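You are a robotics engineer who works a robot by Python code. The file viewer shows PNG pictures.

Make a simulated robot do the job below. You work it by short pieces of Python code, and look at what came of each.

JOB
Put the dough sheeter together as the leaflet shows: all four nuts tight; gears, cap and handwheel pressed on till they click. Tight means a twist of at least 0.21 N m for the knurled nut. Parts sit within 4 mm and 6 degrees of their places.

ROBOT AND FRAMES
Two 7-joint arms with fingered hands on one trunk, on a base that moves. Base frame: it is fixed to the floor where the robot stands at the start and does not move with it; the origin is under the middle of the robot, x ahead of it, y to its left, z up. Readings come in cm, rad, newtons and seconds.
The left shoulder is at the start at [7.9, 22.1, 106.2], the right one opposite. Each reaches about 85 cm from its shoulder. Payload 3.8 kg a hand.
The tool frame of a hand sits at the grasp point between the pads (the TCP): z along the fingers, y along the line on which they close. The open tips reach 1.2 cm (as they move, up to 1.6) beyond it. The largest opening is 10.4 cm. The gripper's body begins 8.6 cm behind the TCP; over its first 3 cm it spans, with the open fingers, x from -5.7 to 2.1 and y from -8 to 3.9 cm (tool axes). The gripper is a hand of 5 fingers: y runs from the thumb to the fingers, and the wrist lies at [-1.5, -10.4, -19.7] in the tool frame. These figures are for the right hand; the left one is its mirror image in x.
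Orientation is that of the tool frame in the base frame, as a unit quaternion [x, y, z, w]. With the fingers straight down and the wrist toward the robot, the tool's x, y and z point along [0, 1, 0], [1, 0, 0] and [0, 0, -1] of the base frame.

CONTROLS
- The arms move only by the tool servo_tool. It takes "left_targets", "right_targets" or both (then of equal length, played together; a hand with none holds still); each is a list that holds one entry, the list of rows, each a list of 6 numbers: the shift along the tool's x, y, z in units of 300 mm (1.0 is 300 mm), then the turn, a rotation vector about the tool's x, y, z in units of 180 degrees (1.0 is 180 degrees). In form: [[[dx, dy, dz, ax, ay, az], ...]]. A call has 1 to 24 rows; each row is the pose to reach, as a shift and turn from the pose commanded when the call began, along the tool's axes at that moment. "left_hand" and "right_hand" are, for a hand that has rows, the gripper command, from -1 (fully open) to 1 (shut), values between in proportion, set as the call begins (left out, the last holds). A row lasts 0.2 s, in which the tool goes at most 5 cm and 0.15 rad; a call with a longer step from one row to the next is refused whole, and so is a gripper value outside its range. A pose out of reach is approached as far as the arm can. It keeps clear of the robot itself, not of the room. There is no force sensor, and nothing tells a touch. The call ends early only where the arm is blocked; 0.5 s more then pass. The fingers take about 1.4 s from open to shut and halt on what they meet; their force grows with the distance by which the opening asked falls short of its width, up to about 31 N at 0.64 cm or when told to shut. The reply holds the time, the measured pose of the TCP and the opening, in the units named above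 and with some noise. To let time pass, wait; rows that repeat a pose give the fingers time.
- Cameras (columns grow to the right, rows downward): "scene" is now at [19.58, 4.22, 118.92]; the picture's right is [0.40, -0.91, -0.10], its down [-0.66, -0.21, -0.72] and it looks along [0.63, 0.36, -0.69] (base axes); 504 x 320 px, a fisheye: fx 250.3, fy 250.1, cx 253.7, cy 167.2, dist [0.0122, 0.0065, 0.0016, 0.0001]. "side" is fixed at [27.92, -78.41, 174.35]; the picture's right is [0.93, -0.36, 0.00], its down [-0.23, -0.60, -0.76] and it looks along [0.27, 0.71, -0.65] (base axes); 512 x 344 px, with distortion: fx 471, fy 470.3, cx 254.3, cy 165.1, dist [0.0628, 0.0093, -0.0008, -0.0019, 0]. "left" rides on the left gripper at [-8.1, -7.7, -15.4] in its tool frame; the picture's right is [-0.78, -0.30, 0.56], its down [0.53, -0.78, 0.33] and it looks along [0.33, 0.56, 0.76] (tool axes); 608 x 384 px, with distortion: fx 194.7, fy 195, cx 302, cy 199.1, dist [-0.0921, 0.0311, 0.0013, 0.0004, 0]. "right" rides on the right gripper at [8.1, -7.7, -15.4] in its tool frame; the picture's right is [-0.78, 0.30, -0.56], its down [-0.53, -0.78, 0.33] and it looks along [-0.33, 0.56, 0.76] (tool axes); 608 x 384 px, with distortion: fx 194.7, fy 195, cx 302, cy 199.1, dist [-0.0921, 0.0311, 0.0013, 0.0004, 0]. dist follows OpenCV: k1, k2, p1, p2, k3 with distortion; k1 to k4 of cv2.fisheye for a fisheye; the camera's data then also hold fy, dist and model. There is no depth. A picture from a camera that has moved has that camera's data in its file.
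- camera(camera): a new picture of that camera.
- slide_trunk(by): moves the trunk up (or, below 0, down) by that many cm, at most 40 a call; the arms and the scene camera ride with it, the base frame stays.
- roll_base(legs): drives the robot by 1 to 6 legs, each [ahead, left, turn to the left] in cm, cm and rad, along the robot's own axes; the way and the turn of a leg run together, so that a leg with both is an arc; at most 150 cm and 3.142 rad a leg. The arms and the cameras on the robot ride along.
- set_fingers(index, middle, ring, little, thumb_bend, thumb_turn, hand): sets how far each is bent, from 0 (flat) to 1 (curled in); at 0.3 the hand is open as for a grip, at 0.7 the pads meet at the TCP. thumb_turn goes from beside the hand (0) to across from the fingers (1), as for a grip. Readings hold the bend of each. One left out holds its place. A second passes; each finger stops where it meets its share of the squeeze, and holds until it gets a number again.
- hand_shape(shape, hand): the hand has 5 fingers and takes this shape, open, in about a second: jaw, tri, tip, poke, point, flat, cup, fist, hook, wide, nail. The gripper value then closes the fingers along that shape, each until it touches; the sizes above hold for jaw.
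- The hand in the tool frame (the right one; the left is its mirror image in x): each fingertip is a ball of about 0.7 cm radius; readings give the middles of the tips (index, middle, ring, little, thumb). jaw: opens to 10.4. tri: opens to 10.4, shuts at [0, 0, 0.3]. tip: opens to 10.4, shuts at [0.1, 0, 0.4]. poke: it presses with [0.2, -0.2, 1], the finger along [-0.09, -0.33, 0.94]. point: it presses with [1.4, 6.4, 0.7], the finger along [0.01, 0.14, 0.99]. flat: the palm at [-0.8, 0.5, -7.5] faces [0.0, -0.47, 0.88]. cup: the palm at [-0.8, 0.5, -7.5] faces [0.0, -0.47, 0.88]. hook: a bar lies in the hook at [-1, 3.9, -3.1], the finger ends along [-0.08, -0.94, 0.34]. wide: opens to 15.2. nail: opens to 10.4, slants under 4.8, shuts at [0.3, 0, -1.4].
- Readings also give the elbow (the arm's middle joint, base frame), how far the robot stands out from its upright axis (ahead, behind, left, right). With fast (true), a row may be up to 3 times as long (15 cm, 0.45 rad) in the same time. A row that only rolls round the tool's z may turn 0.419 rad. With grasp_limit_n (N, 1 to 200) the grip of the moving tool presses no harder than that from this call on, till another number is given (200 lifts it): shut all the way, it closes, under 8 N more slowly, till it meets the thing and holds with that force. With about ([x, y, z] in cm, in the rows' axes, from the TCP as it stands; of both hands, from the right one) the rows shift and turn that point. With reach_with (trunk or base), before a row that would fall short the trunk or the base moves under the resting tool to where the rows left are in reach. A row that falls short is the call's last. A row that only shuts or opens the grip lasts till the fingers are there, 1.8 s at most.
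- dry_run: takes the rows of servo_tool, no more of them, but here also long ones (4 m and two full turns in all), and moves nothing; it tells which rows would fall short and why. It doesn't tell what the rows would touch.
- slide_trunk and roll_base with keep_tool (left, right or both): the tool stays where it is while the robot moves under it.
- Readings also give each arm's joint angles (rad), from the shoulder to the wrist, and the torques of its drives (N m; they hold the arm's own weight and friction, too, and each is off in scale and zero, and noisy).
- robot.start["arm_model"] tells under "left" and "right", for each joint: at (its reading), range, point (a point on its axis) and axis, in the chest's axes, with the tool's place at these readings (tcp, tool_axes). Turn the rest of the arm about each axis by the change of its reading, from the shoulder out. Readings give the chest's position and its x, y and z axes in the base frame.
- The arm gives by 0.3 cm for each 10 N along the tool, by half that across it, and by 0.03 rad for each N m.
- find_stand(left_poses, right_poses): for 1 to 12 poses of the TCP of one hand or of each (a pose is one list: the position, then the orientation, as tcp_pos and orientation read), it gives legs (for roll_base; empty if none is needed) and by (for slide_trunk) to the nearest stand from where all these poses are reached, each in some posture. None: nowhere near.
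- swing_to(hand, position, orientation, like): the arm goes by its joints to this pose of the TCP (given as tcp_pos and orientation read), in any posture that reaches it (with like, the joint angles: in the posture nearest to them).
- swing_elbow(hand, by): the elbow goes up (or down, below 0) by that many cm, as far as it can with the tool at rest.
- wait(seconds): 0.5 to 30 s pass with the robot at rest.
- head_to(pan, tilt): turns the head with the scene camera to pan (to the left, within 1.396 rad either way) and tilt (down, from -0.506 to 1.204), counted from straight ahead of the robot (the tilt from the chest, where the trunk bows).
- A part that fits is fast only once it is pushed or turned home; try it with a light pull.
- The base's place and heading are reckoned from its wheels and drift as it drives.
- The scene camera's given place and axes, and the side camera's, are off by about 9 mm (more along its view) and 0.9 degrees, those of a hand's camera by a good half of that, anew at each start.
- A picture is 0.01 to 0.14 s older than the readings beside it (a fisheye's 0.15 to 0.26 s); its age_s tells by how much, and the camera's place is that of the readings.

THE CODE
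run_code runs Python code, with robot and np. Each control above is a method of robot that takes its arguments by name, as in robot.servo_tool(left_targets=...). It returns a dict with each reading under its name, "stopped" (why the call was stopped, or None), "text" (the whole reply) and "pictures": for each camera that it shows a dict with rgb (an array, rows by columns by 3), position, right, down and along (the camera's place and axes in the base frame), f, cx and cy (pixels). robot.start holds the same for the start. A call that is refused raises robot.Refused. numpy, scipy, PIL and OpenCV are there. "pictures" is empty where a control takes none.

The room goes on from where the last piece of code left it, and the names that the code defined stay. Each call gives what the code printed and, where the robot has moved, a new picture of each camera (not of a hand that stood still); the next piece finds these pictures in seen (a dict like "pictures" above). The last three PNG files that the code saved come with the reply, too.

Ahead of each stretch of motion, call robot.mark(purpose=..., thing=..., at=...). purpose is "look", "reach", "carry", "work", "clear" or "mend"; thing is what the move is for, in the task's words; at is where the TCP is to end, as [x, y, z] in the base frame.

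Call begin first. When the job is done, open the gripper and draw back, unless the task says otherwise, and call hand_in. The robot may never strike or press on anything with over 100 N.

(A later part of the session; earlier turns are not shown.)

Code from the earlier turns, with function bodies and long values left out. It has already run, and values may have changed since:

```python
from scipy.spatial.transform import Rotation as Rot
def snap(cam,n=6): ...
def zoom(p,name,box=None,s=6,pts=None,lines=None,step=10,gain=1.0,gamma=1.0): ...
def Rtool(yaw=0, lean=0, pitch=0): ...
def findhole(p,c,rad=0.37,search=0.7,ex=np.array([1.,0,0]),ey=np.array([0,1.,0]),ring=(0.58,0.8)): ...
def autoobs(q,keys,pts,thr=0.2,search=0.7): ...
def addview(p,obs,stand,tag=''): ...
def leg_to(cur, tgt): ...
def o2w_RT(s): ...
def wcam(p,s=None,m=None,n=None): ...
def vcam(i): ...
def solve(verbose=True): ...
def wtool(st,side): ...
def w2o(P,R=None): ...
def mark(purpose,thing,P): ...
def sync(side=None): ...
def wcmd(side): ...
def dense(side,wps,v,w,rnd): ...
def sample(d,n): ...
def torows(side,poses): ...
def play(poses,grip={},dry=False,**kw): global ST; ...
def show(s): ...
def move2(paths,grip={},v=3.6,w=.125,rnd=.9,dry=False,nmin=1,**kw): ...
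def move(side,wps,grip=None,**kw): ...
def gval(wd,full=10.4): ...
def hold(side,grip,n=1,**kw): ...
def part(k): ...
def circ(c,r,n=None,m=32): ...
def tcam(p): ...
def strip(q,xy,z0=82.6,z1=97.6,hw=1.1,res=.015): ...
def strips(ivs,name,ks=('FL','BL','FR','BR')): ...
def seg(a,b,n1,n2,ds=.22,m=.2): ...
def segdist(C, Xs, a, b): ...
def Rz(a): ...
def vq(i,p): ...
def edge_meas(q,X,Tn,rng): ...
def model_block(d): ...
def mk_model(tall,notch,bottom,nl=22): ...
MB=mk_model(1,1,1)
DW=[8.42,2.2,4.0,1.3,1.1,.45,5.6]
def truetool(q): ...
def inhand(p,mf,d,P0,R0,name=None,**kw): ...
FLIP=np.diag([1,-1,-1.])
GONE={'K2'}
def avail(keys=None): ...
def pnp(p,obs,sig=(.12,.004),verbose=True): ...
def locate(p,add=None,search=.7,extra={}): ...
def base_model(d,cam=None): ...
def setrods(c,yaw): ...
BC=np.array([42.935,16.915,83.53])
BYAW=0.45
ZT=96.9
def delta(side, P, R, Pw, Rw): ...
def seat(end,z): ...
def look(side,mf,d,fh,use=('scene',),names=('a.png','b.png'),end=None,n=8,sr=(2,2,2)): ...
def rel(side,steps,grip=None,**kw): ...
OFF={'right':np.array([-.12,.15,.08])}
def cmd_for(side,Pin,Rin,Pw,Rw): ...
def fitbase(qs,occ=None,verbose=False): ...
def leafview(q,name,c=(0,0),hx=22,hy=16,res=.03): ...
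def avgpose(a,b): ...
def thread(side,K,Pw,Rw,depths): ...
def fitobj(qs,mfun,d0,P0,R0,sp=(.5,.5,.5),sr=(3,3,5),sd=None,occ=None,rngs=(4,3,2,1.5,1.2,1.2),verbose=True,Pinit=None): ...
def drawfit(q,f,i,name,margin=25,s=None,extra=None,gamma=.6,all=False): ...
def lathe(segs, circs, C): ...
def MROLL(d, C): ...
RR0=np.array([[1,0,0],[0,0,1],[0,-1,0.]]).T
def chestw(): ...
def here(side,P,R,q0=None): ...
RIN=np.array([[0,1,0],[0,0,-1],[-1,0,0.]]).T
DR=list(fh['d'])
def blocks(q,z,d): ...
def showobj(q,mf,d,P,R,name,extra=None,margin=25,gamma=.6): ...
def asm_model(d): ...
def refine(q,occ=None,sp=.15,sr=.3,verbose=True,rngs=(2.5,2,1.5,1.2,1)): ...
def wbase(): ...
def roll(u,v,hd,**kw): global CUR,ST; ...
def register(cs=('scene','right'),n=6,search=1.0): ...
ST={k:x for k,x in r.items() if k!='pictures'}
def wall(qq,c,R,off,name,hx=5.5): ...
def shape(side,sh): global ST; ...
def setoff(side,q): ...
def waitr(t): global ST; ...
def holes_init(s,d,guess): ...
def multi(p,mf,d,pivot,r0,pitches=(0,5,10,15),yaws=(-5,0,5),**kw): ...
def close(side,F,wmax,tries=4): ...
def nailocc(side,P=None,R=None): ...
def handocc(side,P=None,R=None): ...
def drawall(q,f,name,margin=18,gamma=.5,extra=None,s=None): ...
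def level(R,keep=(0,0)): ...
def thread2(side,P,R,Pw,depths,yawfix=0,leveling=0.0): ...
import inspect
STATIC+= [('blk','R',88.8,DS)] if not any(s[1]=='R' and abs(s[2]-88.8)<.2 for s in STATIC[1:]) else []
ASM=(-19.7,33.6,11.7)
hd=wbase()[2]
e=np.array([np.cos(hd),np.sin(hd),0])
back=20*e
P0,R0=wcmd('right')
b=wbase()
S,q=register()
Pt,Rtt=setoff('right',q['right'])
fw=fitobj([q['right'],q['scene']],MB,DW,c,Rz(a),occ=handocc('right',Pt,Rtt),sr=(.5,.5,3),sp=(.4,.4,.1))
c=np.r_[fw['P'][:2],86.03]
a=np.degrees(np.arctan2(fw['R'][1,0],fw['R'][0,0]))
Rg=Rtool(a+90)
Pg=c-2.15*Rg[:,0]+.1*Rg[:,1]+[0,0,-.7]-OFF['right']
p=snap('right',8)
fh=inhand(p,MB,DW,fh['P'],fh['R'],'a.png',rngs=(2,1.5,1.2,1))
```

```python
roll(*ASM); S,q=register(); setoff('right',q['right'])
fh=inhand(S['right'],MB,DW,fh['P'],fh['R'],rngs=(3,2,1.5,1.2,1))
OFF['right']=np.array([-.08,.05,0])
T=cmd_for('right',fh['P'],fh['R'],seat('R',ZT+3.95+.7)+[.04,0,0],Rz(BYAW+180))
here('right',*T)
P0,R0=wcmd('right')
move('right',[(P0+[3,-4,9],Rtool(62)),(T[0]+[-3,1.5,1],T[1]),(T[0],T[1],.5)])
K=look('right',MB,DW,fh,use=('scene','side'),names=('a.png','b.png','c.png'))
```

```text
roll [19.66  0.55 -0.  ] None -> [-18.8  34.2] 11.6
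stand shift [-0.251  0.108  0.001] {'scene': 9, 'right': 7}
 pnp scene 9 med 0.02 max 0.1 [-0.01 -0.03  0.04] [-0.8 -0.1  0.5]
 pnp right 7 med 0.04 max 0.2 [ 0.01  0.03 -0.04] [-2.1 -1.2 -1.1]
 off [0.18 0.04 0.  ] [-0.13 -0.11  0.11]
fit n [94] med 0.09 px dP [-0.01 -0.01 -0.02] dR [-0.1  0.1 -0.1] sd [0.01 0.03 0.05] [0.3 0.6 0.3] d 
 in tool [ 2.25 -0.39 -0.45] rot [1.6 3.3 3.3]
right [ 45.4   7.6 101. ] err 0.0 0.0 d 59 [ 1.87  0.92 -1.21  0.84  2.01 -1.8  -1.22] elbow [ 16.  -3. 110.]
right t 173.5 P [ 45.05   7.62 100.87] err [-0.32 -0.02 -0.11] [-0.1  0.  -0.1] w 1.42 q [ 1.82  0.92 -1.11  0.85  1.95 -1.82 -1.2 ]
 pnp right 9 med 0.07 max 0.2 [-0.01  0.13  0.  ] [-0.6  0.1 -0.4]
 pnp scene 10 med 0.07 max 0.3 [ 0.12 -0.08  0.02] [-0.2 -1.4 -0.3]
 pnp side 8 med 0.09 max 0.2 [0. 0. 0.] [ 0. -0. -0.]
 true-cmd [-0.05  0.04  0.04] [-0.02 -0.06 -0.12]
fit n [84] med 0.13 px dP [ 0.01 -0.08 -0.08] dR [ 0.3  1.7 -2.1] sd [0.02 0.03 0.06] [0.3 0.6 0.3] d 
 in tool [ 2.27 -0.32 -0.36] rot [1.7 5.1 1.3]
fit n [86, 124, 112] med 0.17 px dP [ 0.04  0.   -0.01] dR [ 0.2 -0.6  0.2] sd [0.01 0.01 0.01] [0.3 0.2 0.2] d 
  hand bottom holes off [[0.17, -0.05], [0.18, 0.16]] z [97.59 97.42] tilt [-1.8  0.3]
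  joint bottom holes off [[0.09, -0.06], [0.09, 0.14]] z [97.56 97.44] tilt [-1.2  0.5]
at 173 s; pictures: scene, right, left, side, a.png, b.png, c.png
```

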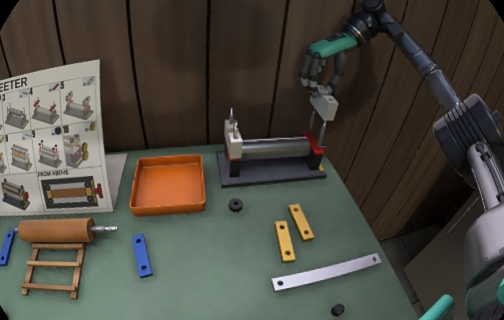

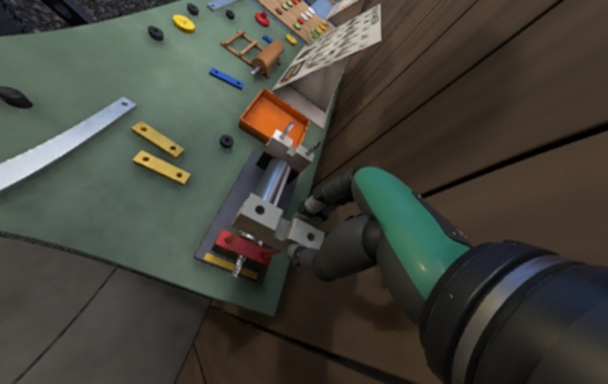

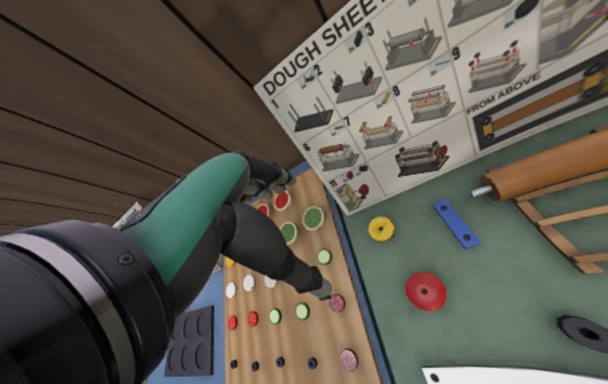

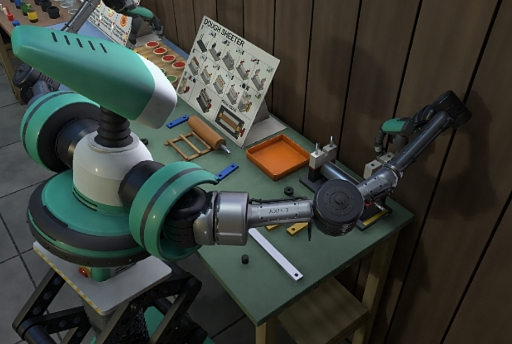

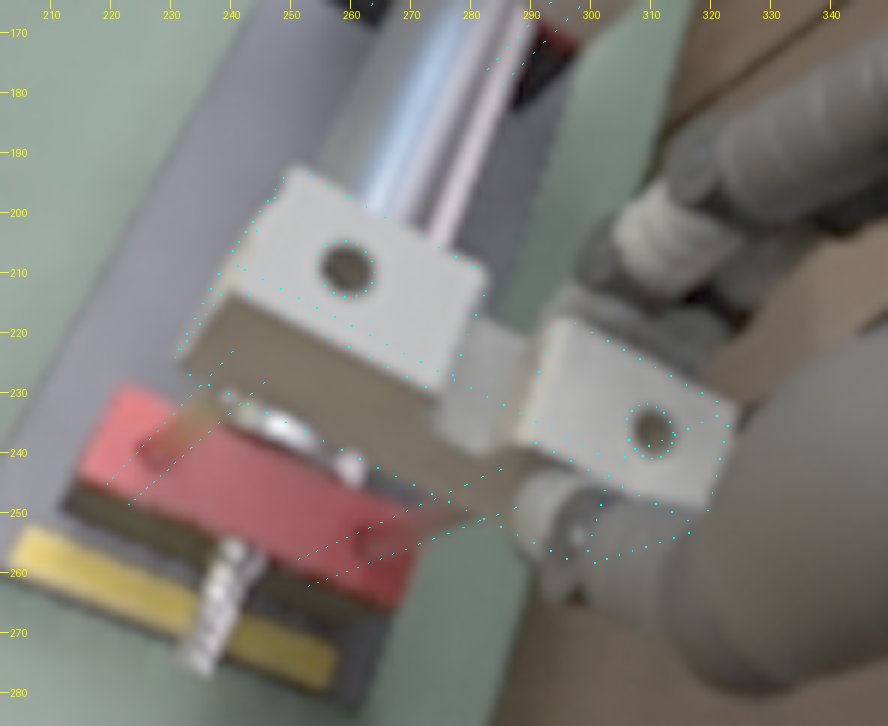

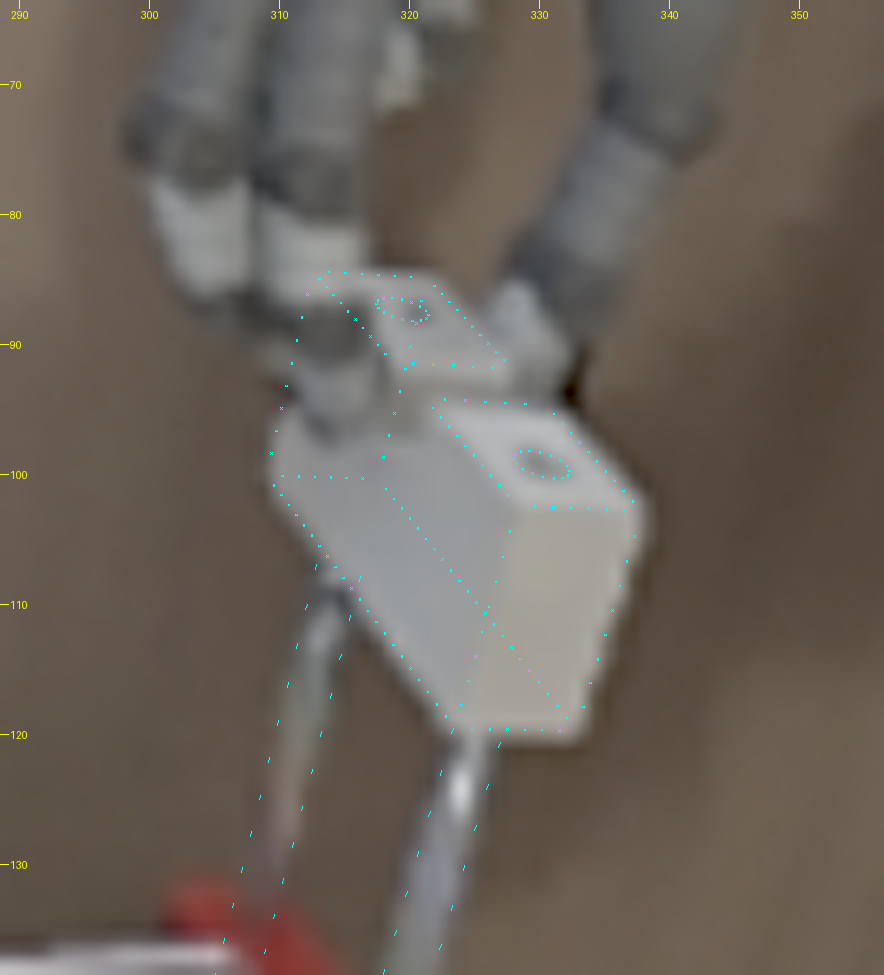

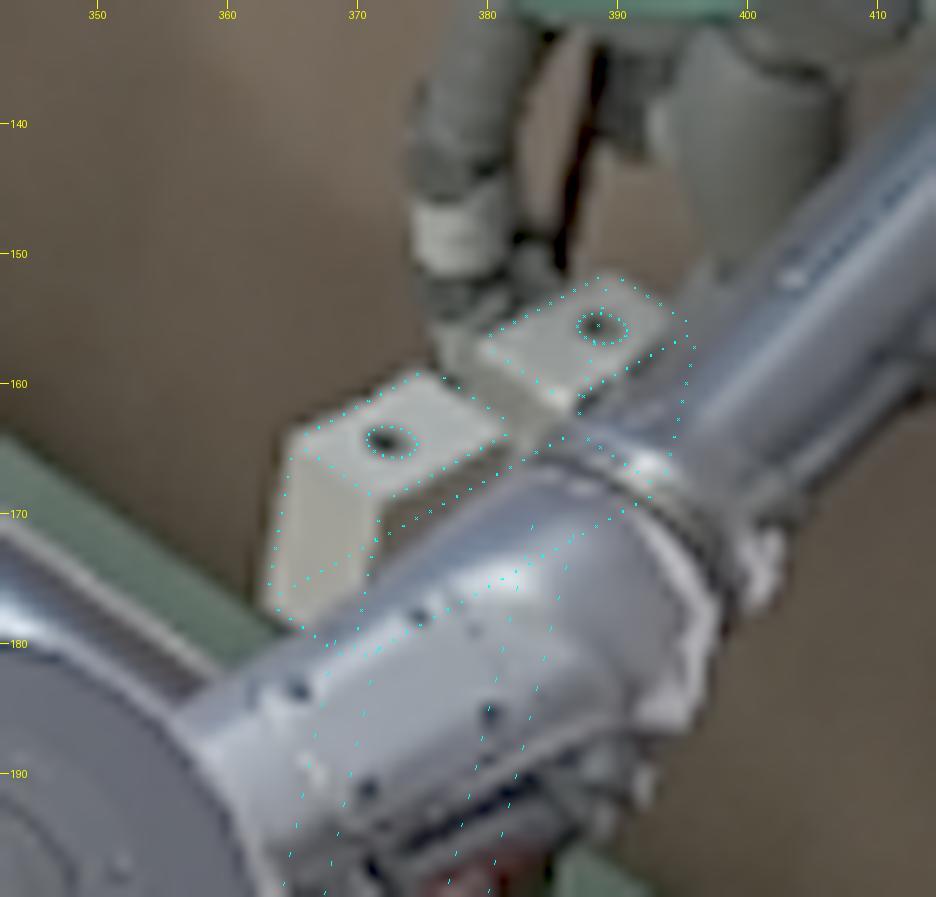

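```python
f=K['f']; fh=K['fh']
r=thread2('right',f['P']+f['R']@[0,0,-3.95],f['R'],seat('R',0)+[.02,0,0],[0,.05,.25,.55,.85,1.25,1.8,2.4],leveling=.7)
print(ST['right_joint torques'])
p=snap('right',4); f2=inhand(p,MB,DW,fh['P'],fh['R'],'a.png')
```

```text
corr [-0.03  0.02 -0.03] [0.3 0.8 2. ]
right t 175.5 P [45.28  7.67 98.71] err [-0.06  0.01  0.16] [ 0.1  0.  -0.2] w 1.41 q [ 1.77  0.9  -1.1   0.82  1.95 -1.82 -1.26]
[16.99, 0.25, 6.73, 0.93, 0.67, 0.51, -0.17]
fit n [85] med 0.20 px dP [0.02 0.06 0.22] dR [ 2.1 -1.8  0.2] sd [0.01 0.03 0.07] [0.3 0.6 0.4] d 
 in tool [ 2.31 -0.37 -0.58] rot [3.9 3.3 1.4]
at 175 s; pictures: scene, right, side, a.png
```

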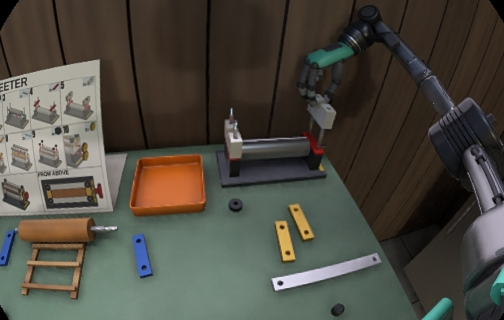

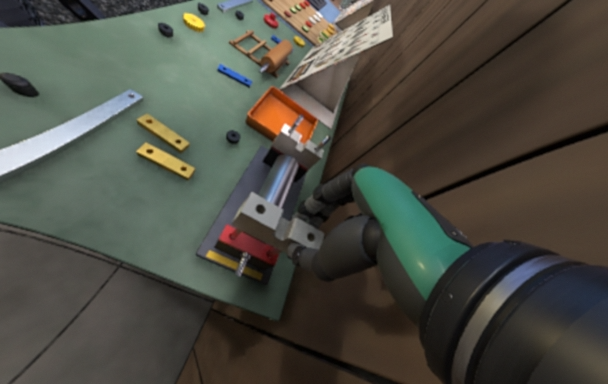

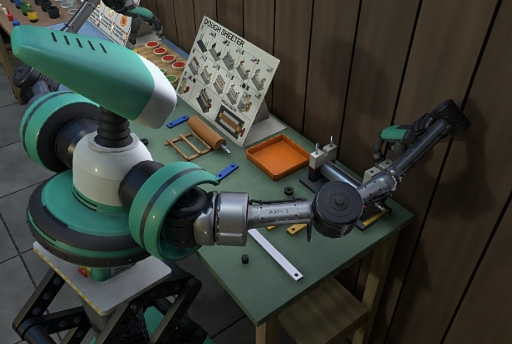

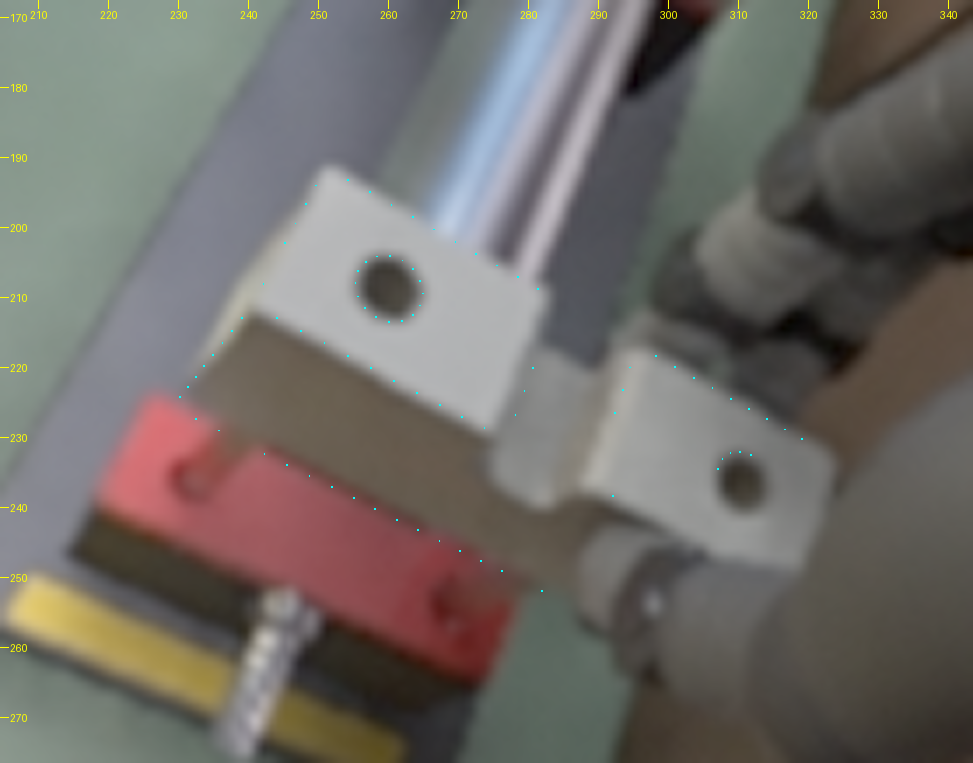

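```python
K=look('right',MB,DW,f2,use=('scene','side'),names=('a.png','b.png','c.png'))
```

```text
pnp right 9 med 0.05 max 0.4 [ 0.06 -0.05  0.04] [-0.8  0.8 -0.6]
 pnp scene 10 med 0.06 max 0.3 [ 0.17 -0.09 -0.01] [-0.1 -1.   0.1]
 pnp side 8 med 0.08 max 0.2 [0. 0. 0.] [ 0. -0. -0.]
 true-cmd [0.08 0.01 0.2 ] [ 0.12  0.01 -0.13]
fit n [85] med 0.20 px dP [-0.   -0.01 -0.02] dR [-0.1 -0.2  0.2] sd [0.01 0.04 0.07] [0.3 0.6 0.4] d 
 in tool [ 2.31 -0.35 -0.56] rot [3.8 3.1 1.5]
fit n [81, 122, 113] med 0.19 px dP [ 0.02 -0.07 -0.14] dR [-1.9  0.9 -0.7] sd [0.01 0.01 0.01] [0.3 0.2 0.2] d 
  hand bottom holes off [[0.07, -0.18], [0.07, -0.19]] z [95.41 95.52] tilt [1.1 1.8]
  joint bottom holes off [[0.1, -0.01], [0.1, 0.04]] z [95.31 95.33] tilt [ 0.3 -0.1]
at 175 s; pictures: a.png, b.png, c.png
```

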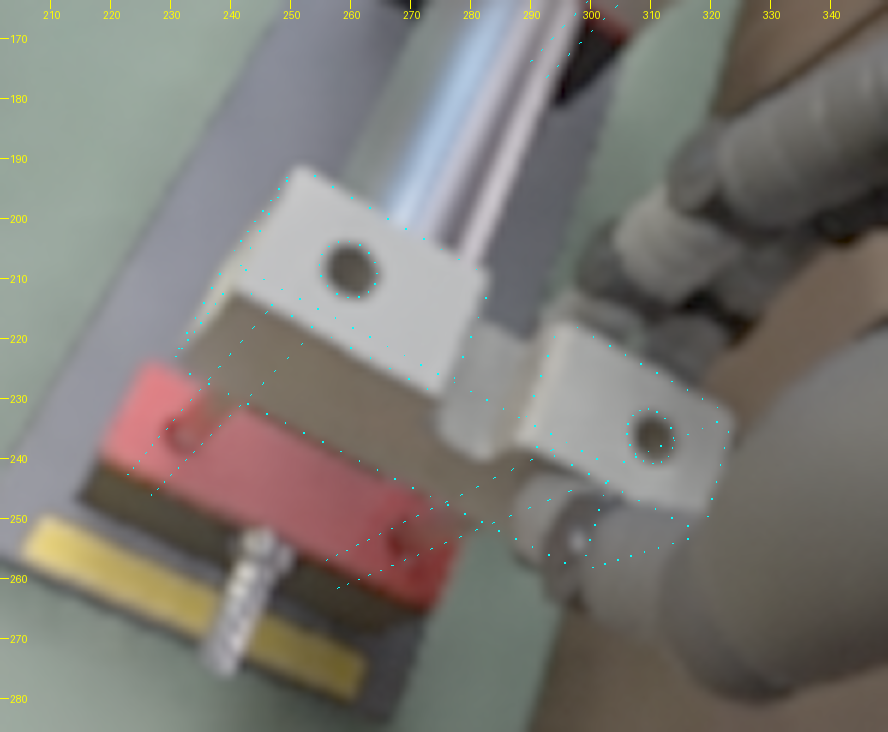

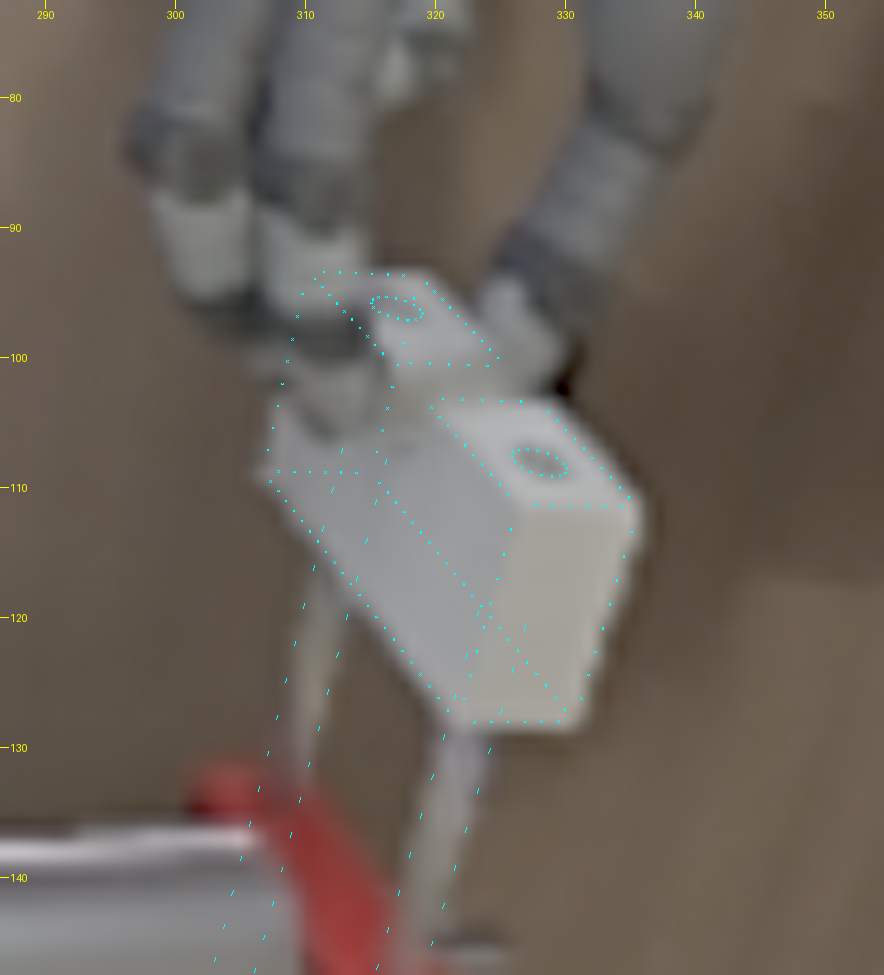

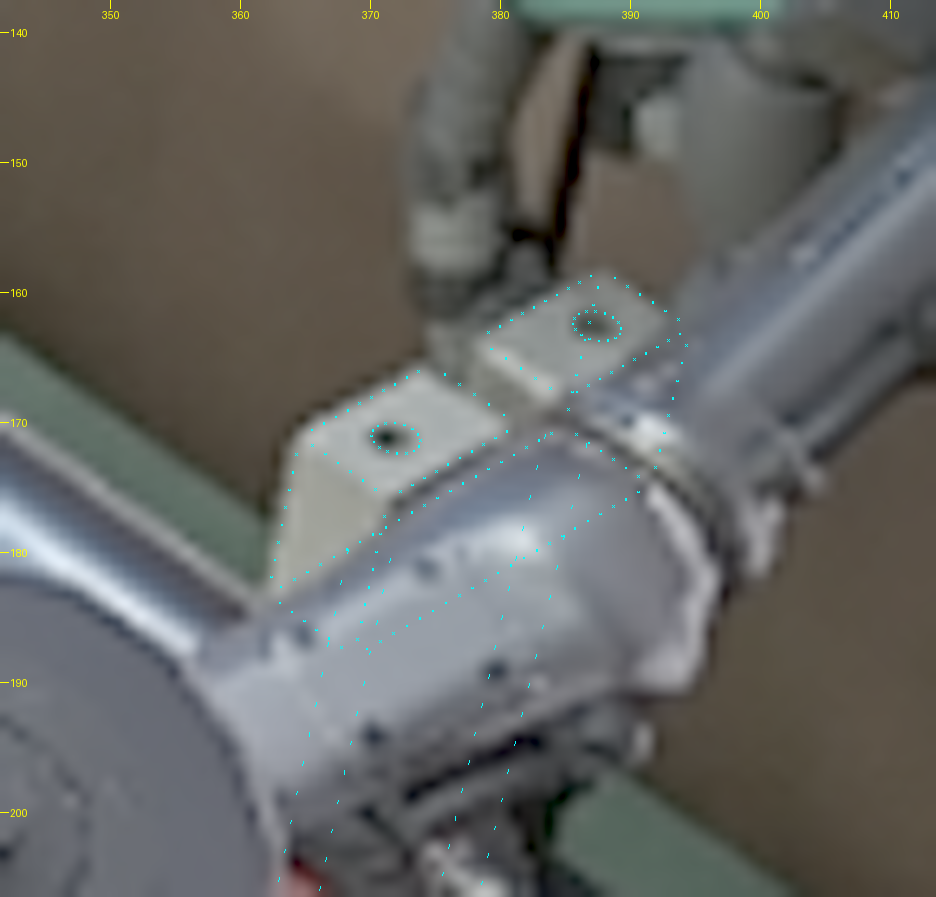

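```python
rel('right',[[-.03,0,-.8],[-.05,0,-2.2],[-.05,0,-3.8],[-.05,0,-5.1],[-.05,0,-5.85],[-.05,0,-6.2]])
print(ST['right_joint torques'])
P0,R0=wcmd('right'); mark('clear','white block',P0+[0,0,7.5])
hold('right',gval(4.0))
rel('right',[[0,0,1.5],[0,0,4.5],[0,0,7.5]])
S={c:snap(c,6) for c in ('scene','right','side')}
q={c:locate(S[c]) for c in S}
ZW={}
for e in 'LR':
    fw=fitobj([q['right'],q['scene'],q['side']][:3 if e=='L' else 2],MB,DW,seat(e,92.9),Rz(BYAW+180),occ=handocc('right',*truetool(q['right'])),sp=(.2,.2,.3),sr=(1,1,1))
    print(fw['P'],seat(e,92.9)); ZW[e]=fw['P']
for c,nm in zip(S,('a.png','b.png')): drawall(q[c],fw,nm)
zoom(S['scene'],'c.png',(0,190,150,320),s=7)
```

```text
right t 177.1 P [44.95  7.74 92.67] err [-0.34  0.08  0.32] [ 0.2  0.1 -0.1] w 0.85 q [ 1.65  0.96 -1.14  0.91  2.   -1.7  -1.31]
[15.97, 1.59, 7.52, 0.46, 0.53, 1.05, -0.25]
right t 178.7 P [45.25  7.82 92.37] err [-0.05  0.16  0.02] [ 0.2  0.1 -0. ] w 4.15 q [ 1.65  0.96 -1.14  0.9   2.   -1.7  -1.31]
right t 179.9 P [45.19  7.64 99.85] err [-0.1  -0.02  0.  ] [ 0.2  0.1 -0.1] w 4.15 q [ 1.8   0.89 -1.1   0.8   1.94 -1.84 -1.25]
 pnp scene 10 med 0.07 max 0.2 [ 0.09 -0.06  0.03] [-0.1 -1.6  0.3]
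 pnp right 9 med 0.09 max 0.5 [0.08 0.01 0.03] [-1.2 -1.8 -1.3]
 pnp side 8 med 0.09 max 0.2 [0. 0. 0.] [ 0. -0. -0.]
fit n [130, 142, 142] med 0.15 px dP [0.09 0.05 0.17] dR [ 0.1 -0.   0.7] sd [0.01 0.01 0.01] [0.3 0.2 0.2] d 
[42.775 26.384 93.074] [42.86  26.435 92.9  ]
fit n [116, 141] med 0.17 px dP [-0.03 -0.04  0.14] dR [ 0.5  0.2 -0.1] sd [0.01 0.01 0.01] [0.2 0.3 0.2] d 
[43.039  7.434 93.042] [43.01   7.395 92.9  ]
at 180 s; pictures: scene, right, side, a.png, b.png, c.png
```

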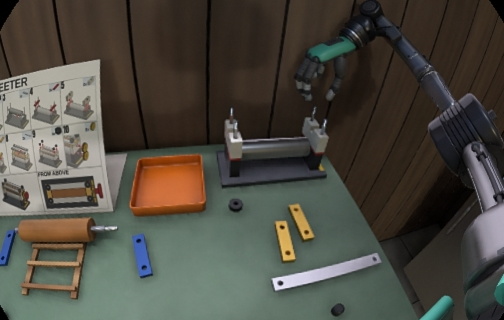

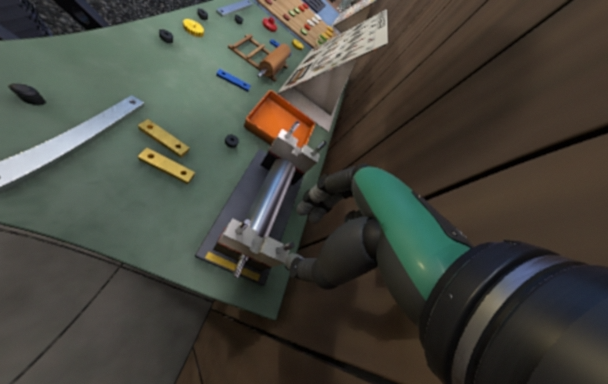

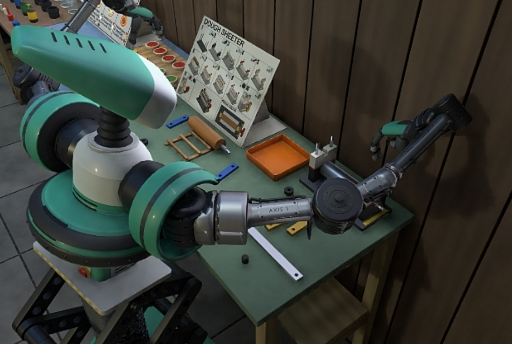

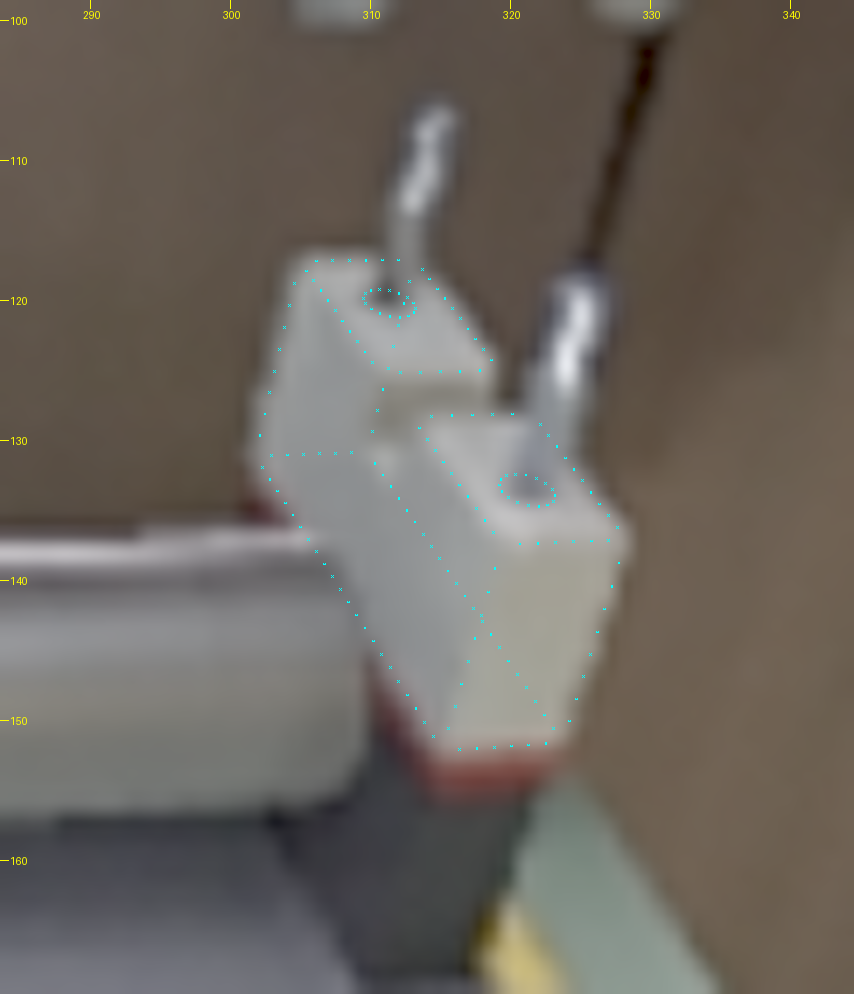

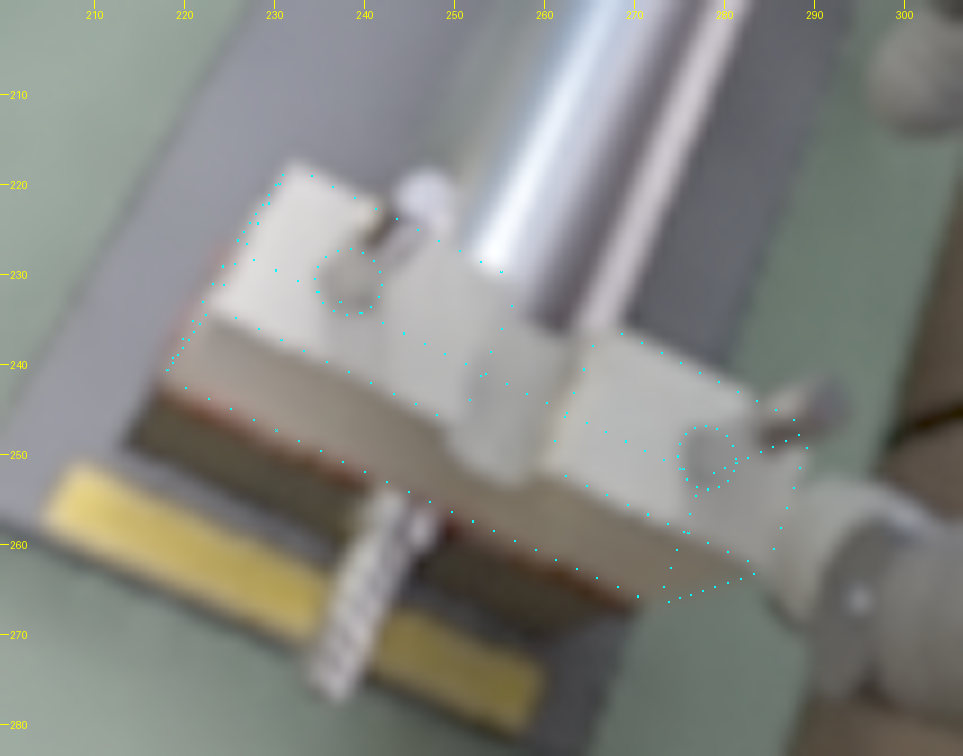

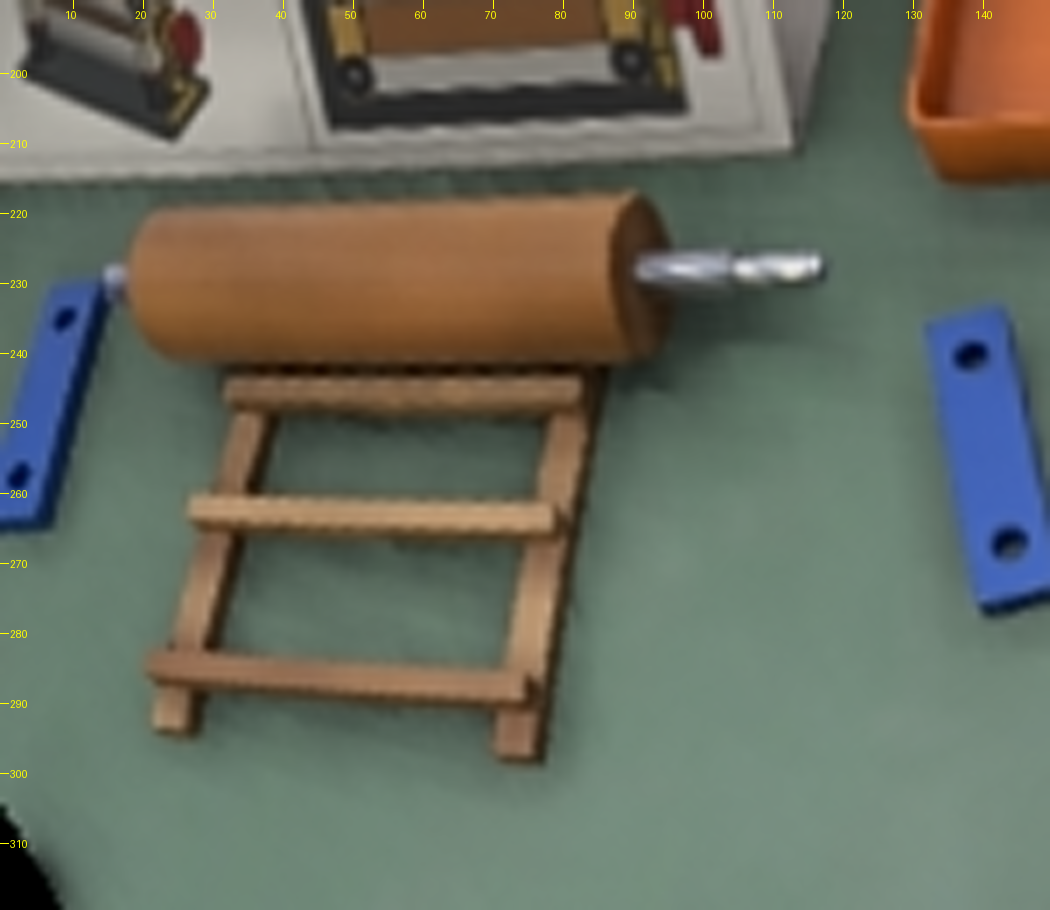

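```python
STATIC[:]=STATIC[:3]+[('blk','L',93.05,DW),('blk','R',93.05,DW)]
ZWT=93.05
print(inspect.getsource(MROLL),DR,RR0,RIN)
cW=np.array([26.45,63.0,85.1]); Rg=Rtool(0)
here('right',cW,Rg); here('right',cW+[0,0,7],Rg)
mark('reach','wooden roller',cW)
P0,R0=wcmd('right')
move('right',[(P0+[-9,5,1],Rtool(70)),(np.array([27,45,97.]),Rtool(15)),(cW+[-.3,0,7],Rg)],grip=gval(6))
S={c:snap(c,6) for c in ('scene','right','side')}
q={c:locate(S[c]) for c in S}
Pt,Rtt=setoff('right',q['right'])
d=list(DR); d[0]=2.1
fr=fitobj([q['right'],q['scene'],q['side']],MROLL,d,cW,RR0,occ=handocc('right',Pt,Rtt),sp=(.4,.4,.4),sr=(2,2,.01),sd=[.15]+[0]*(len(d)-1))
print(fr['P'],fr['R'][:,2],fr['d'])
for i,nm in enumerate(('a.png','b.png','c.png')): drawfit([q['right'],q['scene'],q['side']][i],fr,i,nm)
```

```text
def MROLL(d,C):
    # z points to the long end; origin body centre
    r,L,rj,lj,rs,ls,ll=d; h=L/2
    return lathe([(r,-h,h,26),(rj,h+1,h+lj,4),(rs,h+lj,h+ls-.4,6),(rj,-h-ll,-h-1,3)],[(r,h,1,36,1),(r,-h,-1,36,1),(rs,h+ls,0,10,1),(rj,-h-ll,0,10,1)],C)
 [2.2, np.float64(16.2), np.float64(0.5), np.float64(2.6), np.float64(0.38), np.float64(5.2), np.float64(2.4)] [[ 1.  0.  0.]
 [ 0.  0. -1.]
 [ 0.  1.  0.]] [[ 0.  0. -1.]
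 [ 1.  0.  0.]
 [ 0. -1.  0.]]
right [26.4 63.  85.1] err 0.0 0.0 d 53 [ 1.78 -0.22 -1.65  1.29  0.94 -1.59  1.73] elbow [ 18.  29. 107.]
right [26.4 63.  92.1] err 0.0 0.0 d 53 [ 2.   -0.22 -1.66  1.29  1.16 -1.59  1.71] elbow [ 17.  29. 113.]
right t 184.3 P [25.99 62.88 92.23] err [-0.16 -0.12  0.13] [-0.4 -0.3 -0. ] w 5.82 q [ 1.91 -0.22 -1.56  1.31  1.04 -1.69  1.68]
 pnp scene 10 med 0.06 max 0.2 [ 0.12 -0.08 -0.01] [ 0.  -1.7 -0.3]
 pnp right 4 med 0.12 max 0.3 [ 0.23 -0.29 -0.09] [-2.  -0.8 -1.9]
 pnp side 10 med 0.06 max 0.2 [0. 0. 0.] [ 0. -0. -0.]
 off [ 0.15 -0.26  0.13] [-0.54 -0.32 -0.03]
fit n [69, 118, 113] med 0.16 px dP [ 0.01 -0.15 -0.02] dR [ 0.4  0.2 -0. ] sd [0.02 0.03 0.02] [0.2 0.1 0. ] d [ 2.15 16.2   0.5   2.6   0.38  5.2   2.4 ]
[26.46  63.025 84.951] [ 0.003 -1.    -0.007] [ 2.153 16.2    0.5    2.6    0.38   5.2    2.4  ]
at 184 s; pictures: scene, right, side, a.png, b.png, c.png
```

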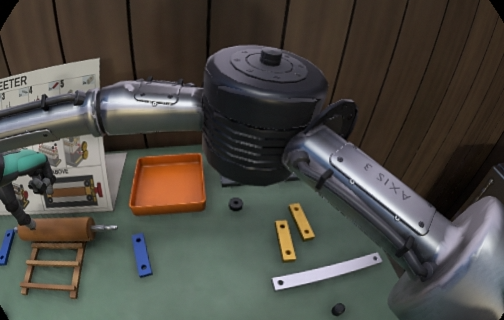

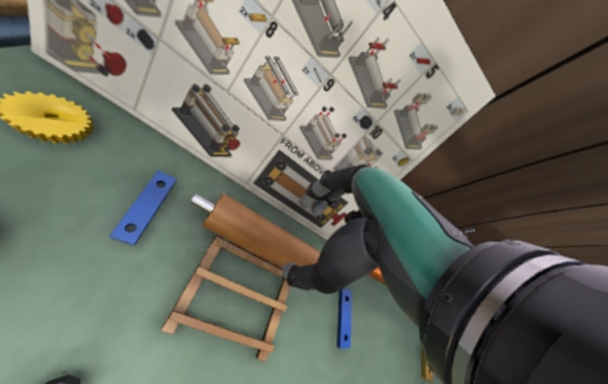

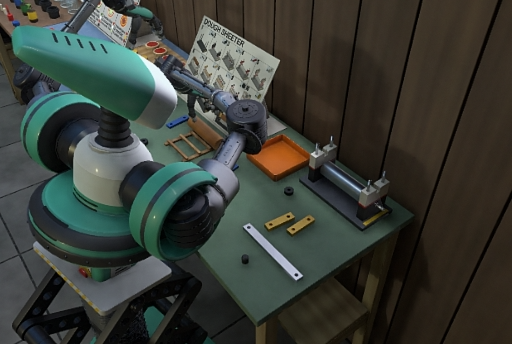

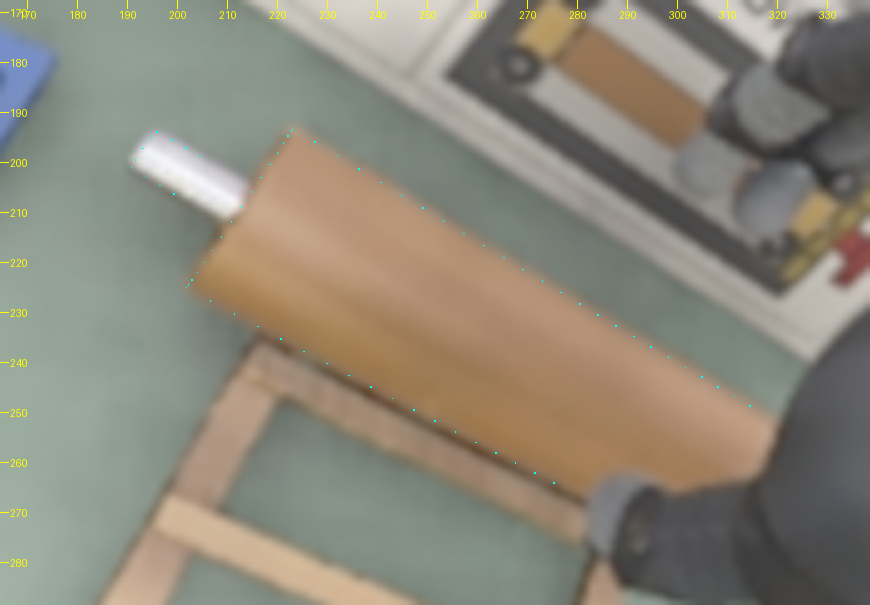

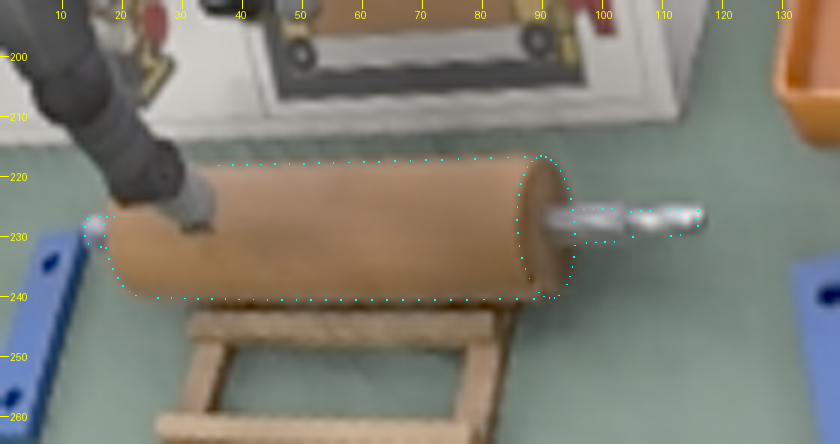

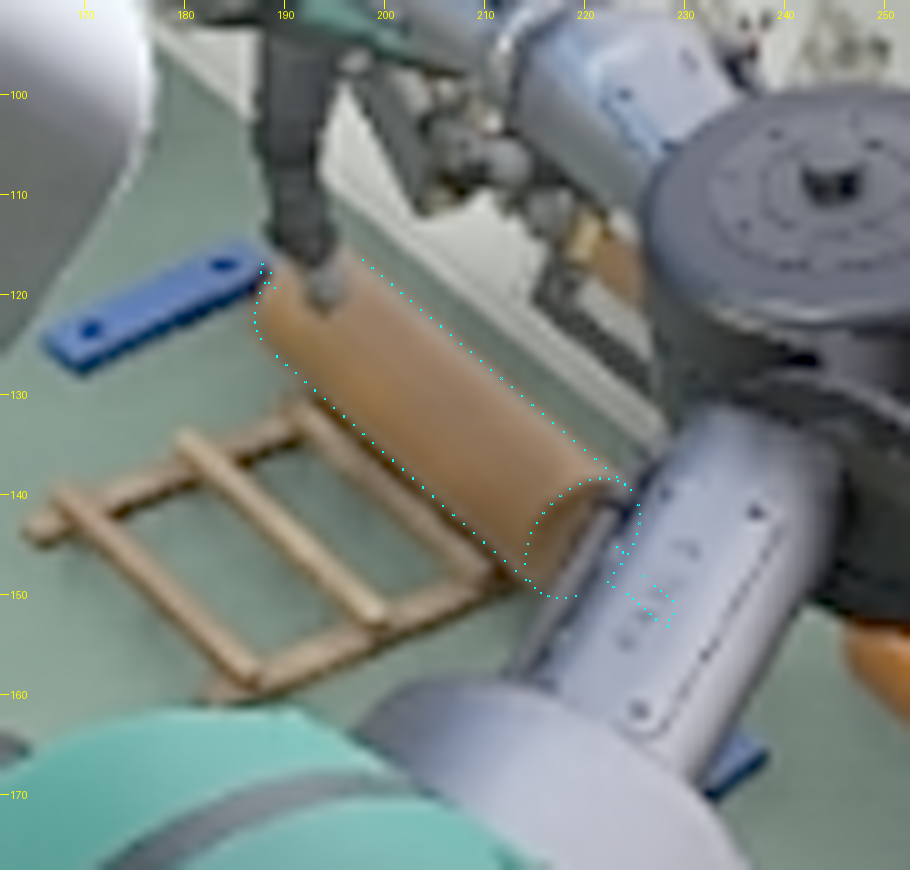

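```python
DRW=list(DR); DRW[0]=2.15
cW=fr['P']; Rg=Rtool(.2); Pg=cW+[0,0,.15]-np.array([.08,-.2,.1])
move('right',[(Pg+[0,0,3],Rg),(Pg,Rg,.5)],v=2.5)
close('right',26,4.6)
mark('carry','wooden roller',[BC[0],BC[1],92.5])
rel('right',[[0,0,.6],[-.1,0,2],[-.5,0,4.5],[-1,0,7]])
p=snap('right',6); qq=tcam(p)
fh=fitobj([qq],MROLL,DRW,np.array([0,0,.15]),RIN,occ=handocc('right'),sp=(.3,.3,.3),sr=(2,2,.01))
print(fh['P'],fh['R'][:,2]); drawfit(qq,fh,0,'a.png')
```

```text
right t 186.2 P [26.3  63.2  84.99] err [-0.08 -0.02 -0.01] [-0.  -0.2 -0.2] w 5.82 q [ 1.76 -0.22 -1.62  1.3   0.91 -1.62  1.72]
right t 188.2 P [26.3  63.21 85.  ] err [-0.08 -0.01 -0.  ] [-0.  -0.2 -0.1] w 3.5 q [ 1.76 -0.22 -1.62  1.3   0.91 -1.62  1.72]
[[0.88, 2.51, 0.38], [-0.95, 2.46, 0.37], [-2.46, -0.61, -6.28], [-3.59, -0.64, -6.81], [-0.02, -2.73, 0.3]]
right t 189.5 P [25.34 63.06 92.2 ] err [-0.04 -0.16  0.2 ] [ 0.1 -0.2 -0.1] w 3.43 q [ 1.91 -0.22 -1.56  1.32  1.04 -1.69  1.7 ]
fit n [56] med 0.22 px dP [ 0.28 -0.48 -0.03] dR [-0.9  0.5 -0. ] sd [0.06 0.1  0.02] [0.5 0.3 0. ] d 
[0.031 0.277 0.63 ] [-1.     0.009 -0.015]
at 189 s; pictures: scene, right, side, a.png
```

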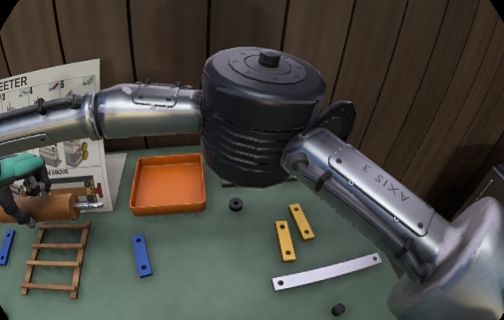

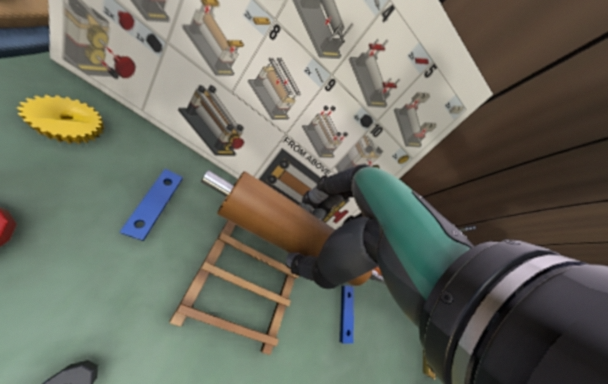

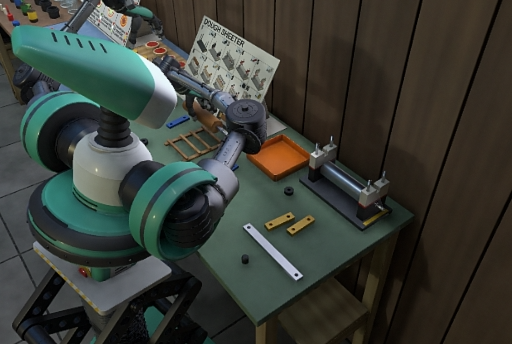

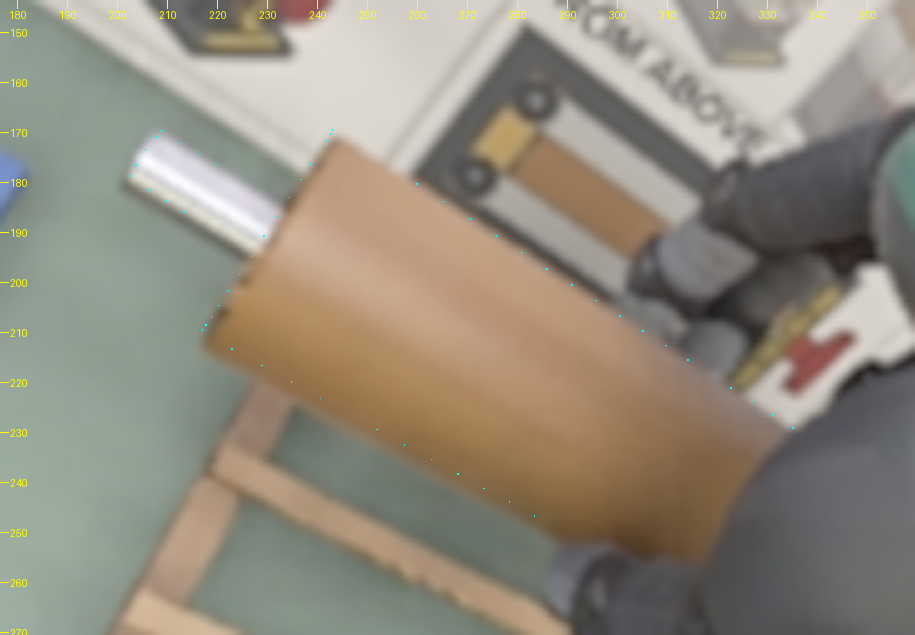

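```python
DRW[0]=2.06
OFF['right']=np.array([0,.05,-.1])
Pin=np.array([0,-.12,.15]); ZA2=ZWT-.75
RW=Rtool(BYAW)@RIN
T=cmd_for('right',Pin,RIN,np.array([BC[0],BC[1],ZA2+3.4]),RW); here('right',*T)
move('right',[(np.array([26,55,99.]),Rtool(0)),(np.array([34,25,101.5]),T[1]),(T[0]+[0,0,5.5],T[1]),(T[0],T[1],.5)],v=3.2)
S={c:snap(c,8) for c in ('scene','right','side')}
q={c:locate(S[c]) for c in S}
Pt,Rtt=setoff('right',q['right'])
q['right']=refine(q['right'],handocc('right',Pt,Rtt)+[(Pt+[0,-8,0],Pt+[0,8,0],2.3)])
Pt,Rtt=setoff('right',q['right'])
qs=[q['right'],q['scene'],q['side']]
fr=fitobj(qs,MROLL,DRW,Pt+Rtt@Pin,Rtt@RIN,occ=handocc('right',Pt,Rtt),sp=(.3,.3,.3),sr=(2,2,.01),sd=[.1]+[0]*6)
print(fr['P'],fr['R'][:,2],'in tool',Rtt.T@(fr['P']-Pt),'target',BC,RW[:,2])
for i,nm in enumerate(('a.png','b.png','c.png')): drawfit(qs[i],fr,i,nm)
```

```text
right [43.1 16.9 96. ] err 0.0 0.0 d 41 [ 1.8   1.18 -1.35  1.9   1.14 -1.38  0.91] elbow [ 11.  -8. 109.]
right t 194.5 P [42.98 16.88 96.32] err [-0.07  0.01  0.37] [-0.3 -0.1 -0. ] w 3.41 q [ 1.89  1.19 -1.46  1.9   1.16 -1.36  0.92]
 pnp scene 10 med 0.04 max 0.2 [ 0.12 -0.07 -0.01] [-0.3 -1.6 -0.6]
 pnp right 1 med 0.01 max 0.0 [ 0.16 -0.1  -0.02] [-3.  -4.5  0.1]
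 pnp side 8 med 0.10 max 0.7 [0. 0. 0.] [ 0. -0. -0.]
 off [0.23 0.02 0.37] [-0.41 -0.41  0.2 ]
fit n [270] med 0.22 px dP [0.09 0.02 0.01] dR [ 0.5 -0.8  0.2] sd [0.01 0.01 0.03] [0.1 0.1 0. ] d 
 off [0.31 0.11 0.35] [-0.87  0.36 -0.05]
fit n [46, 118, 110] med 0.25 px dP [0.03 0.04 0.1 ] dR [0.5 0.6 0. ] sd [0.02 0.02 0.01] [0.2 0.2 0. ] d [ 2.19 16.2   0.5   2.6   0.38  5.2   2.4 ]
[43.273 16.869 96.192] [ 0.018 -1.     0.006] in tool [-0.1   -0.094  0.112] target [42.935 16.915 83.53 ] [ 0.008 -1.     0.   ]
at 195 s; pictures: scene, right, side, a.png, b.png, c.png
```

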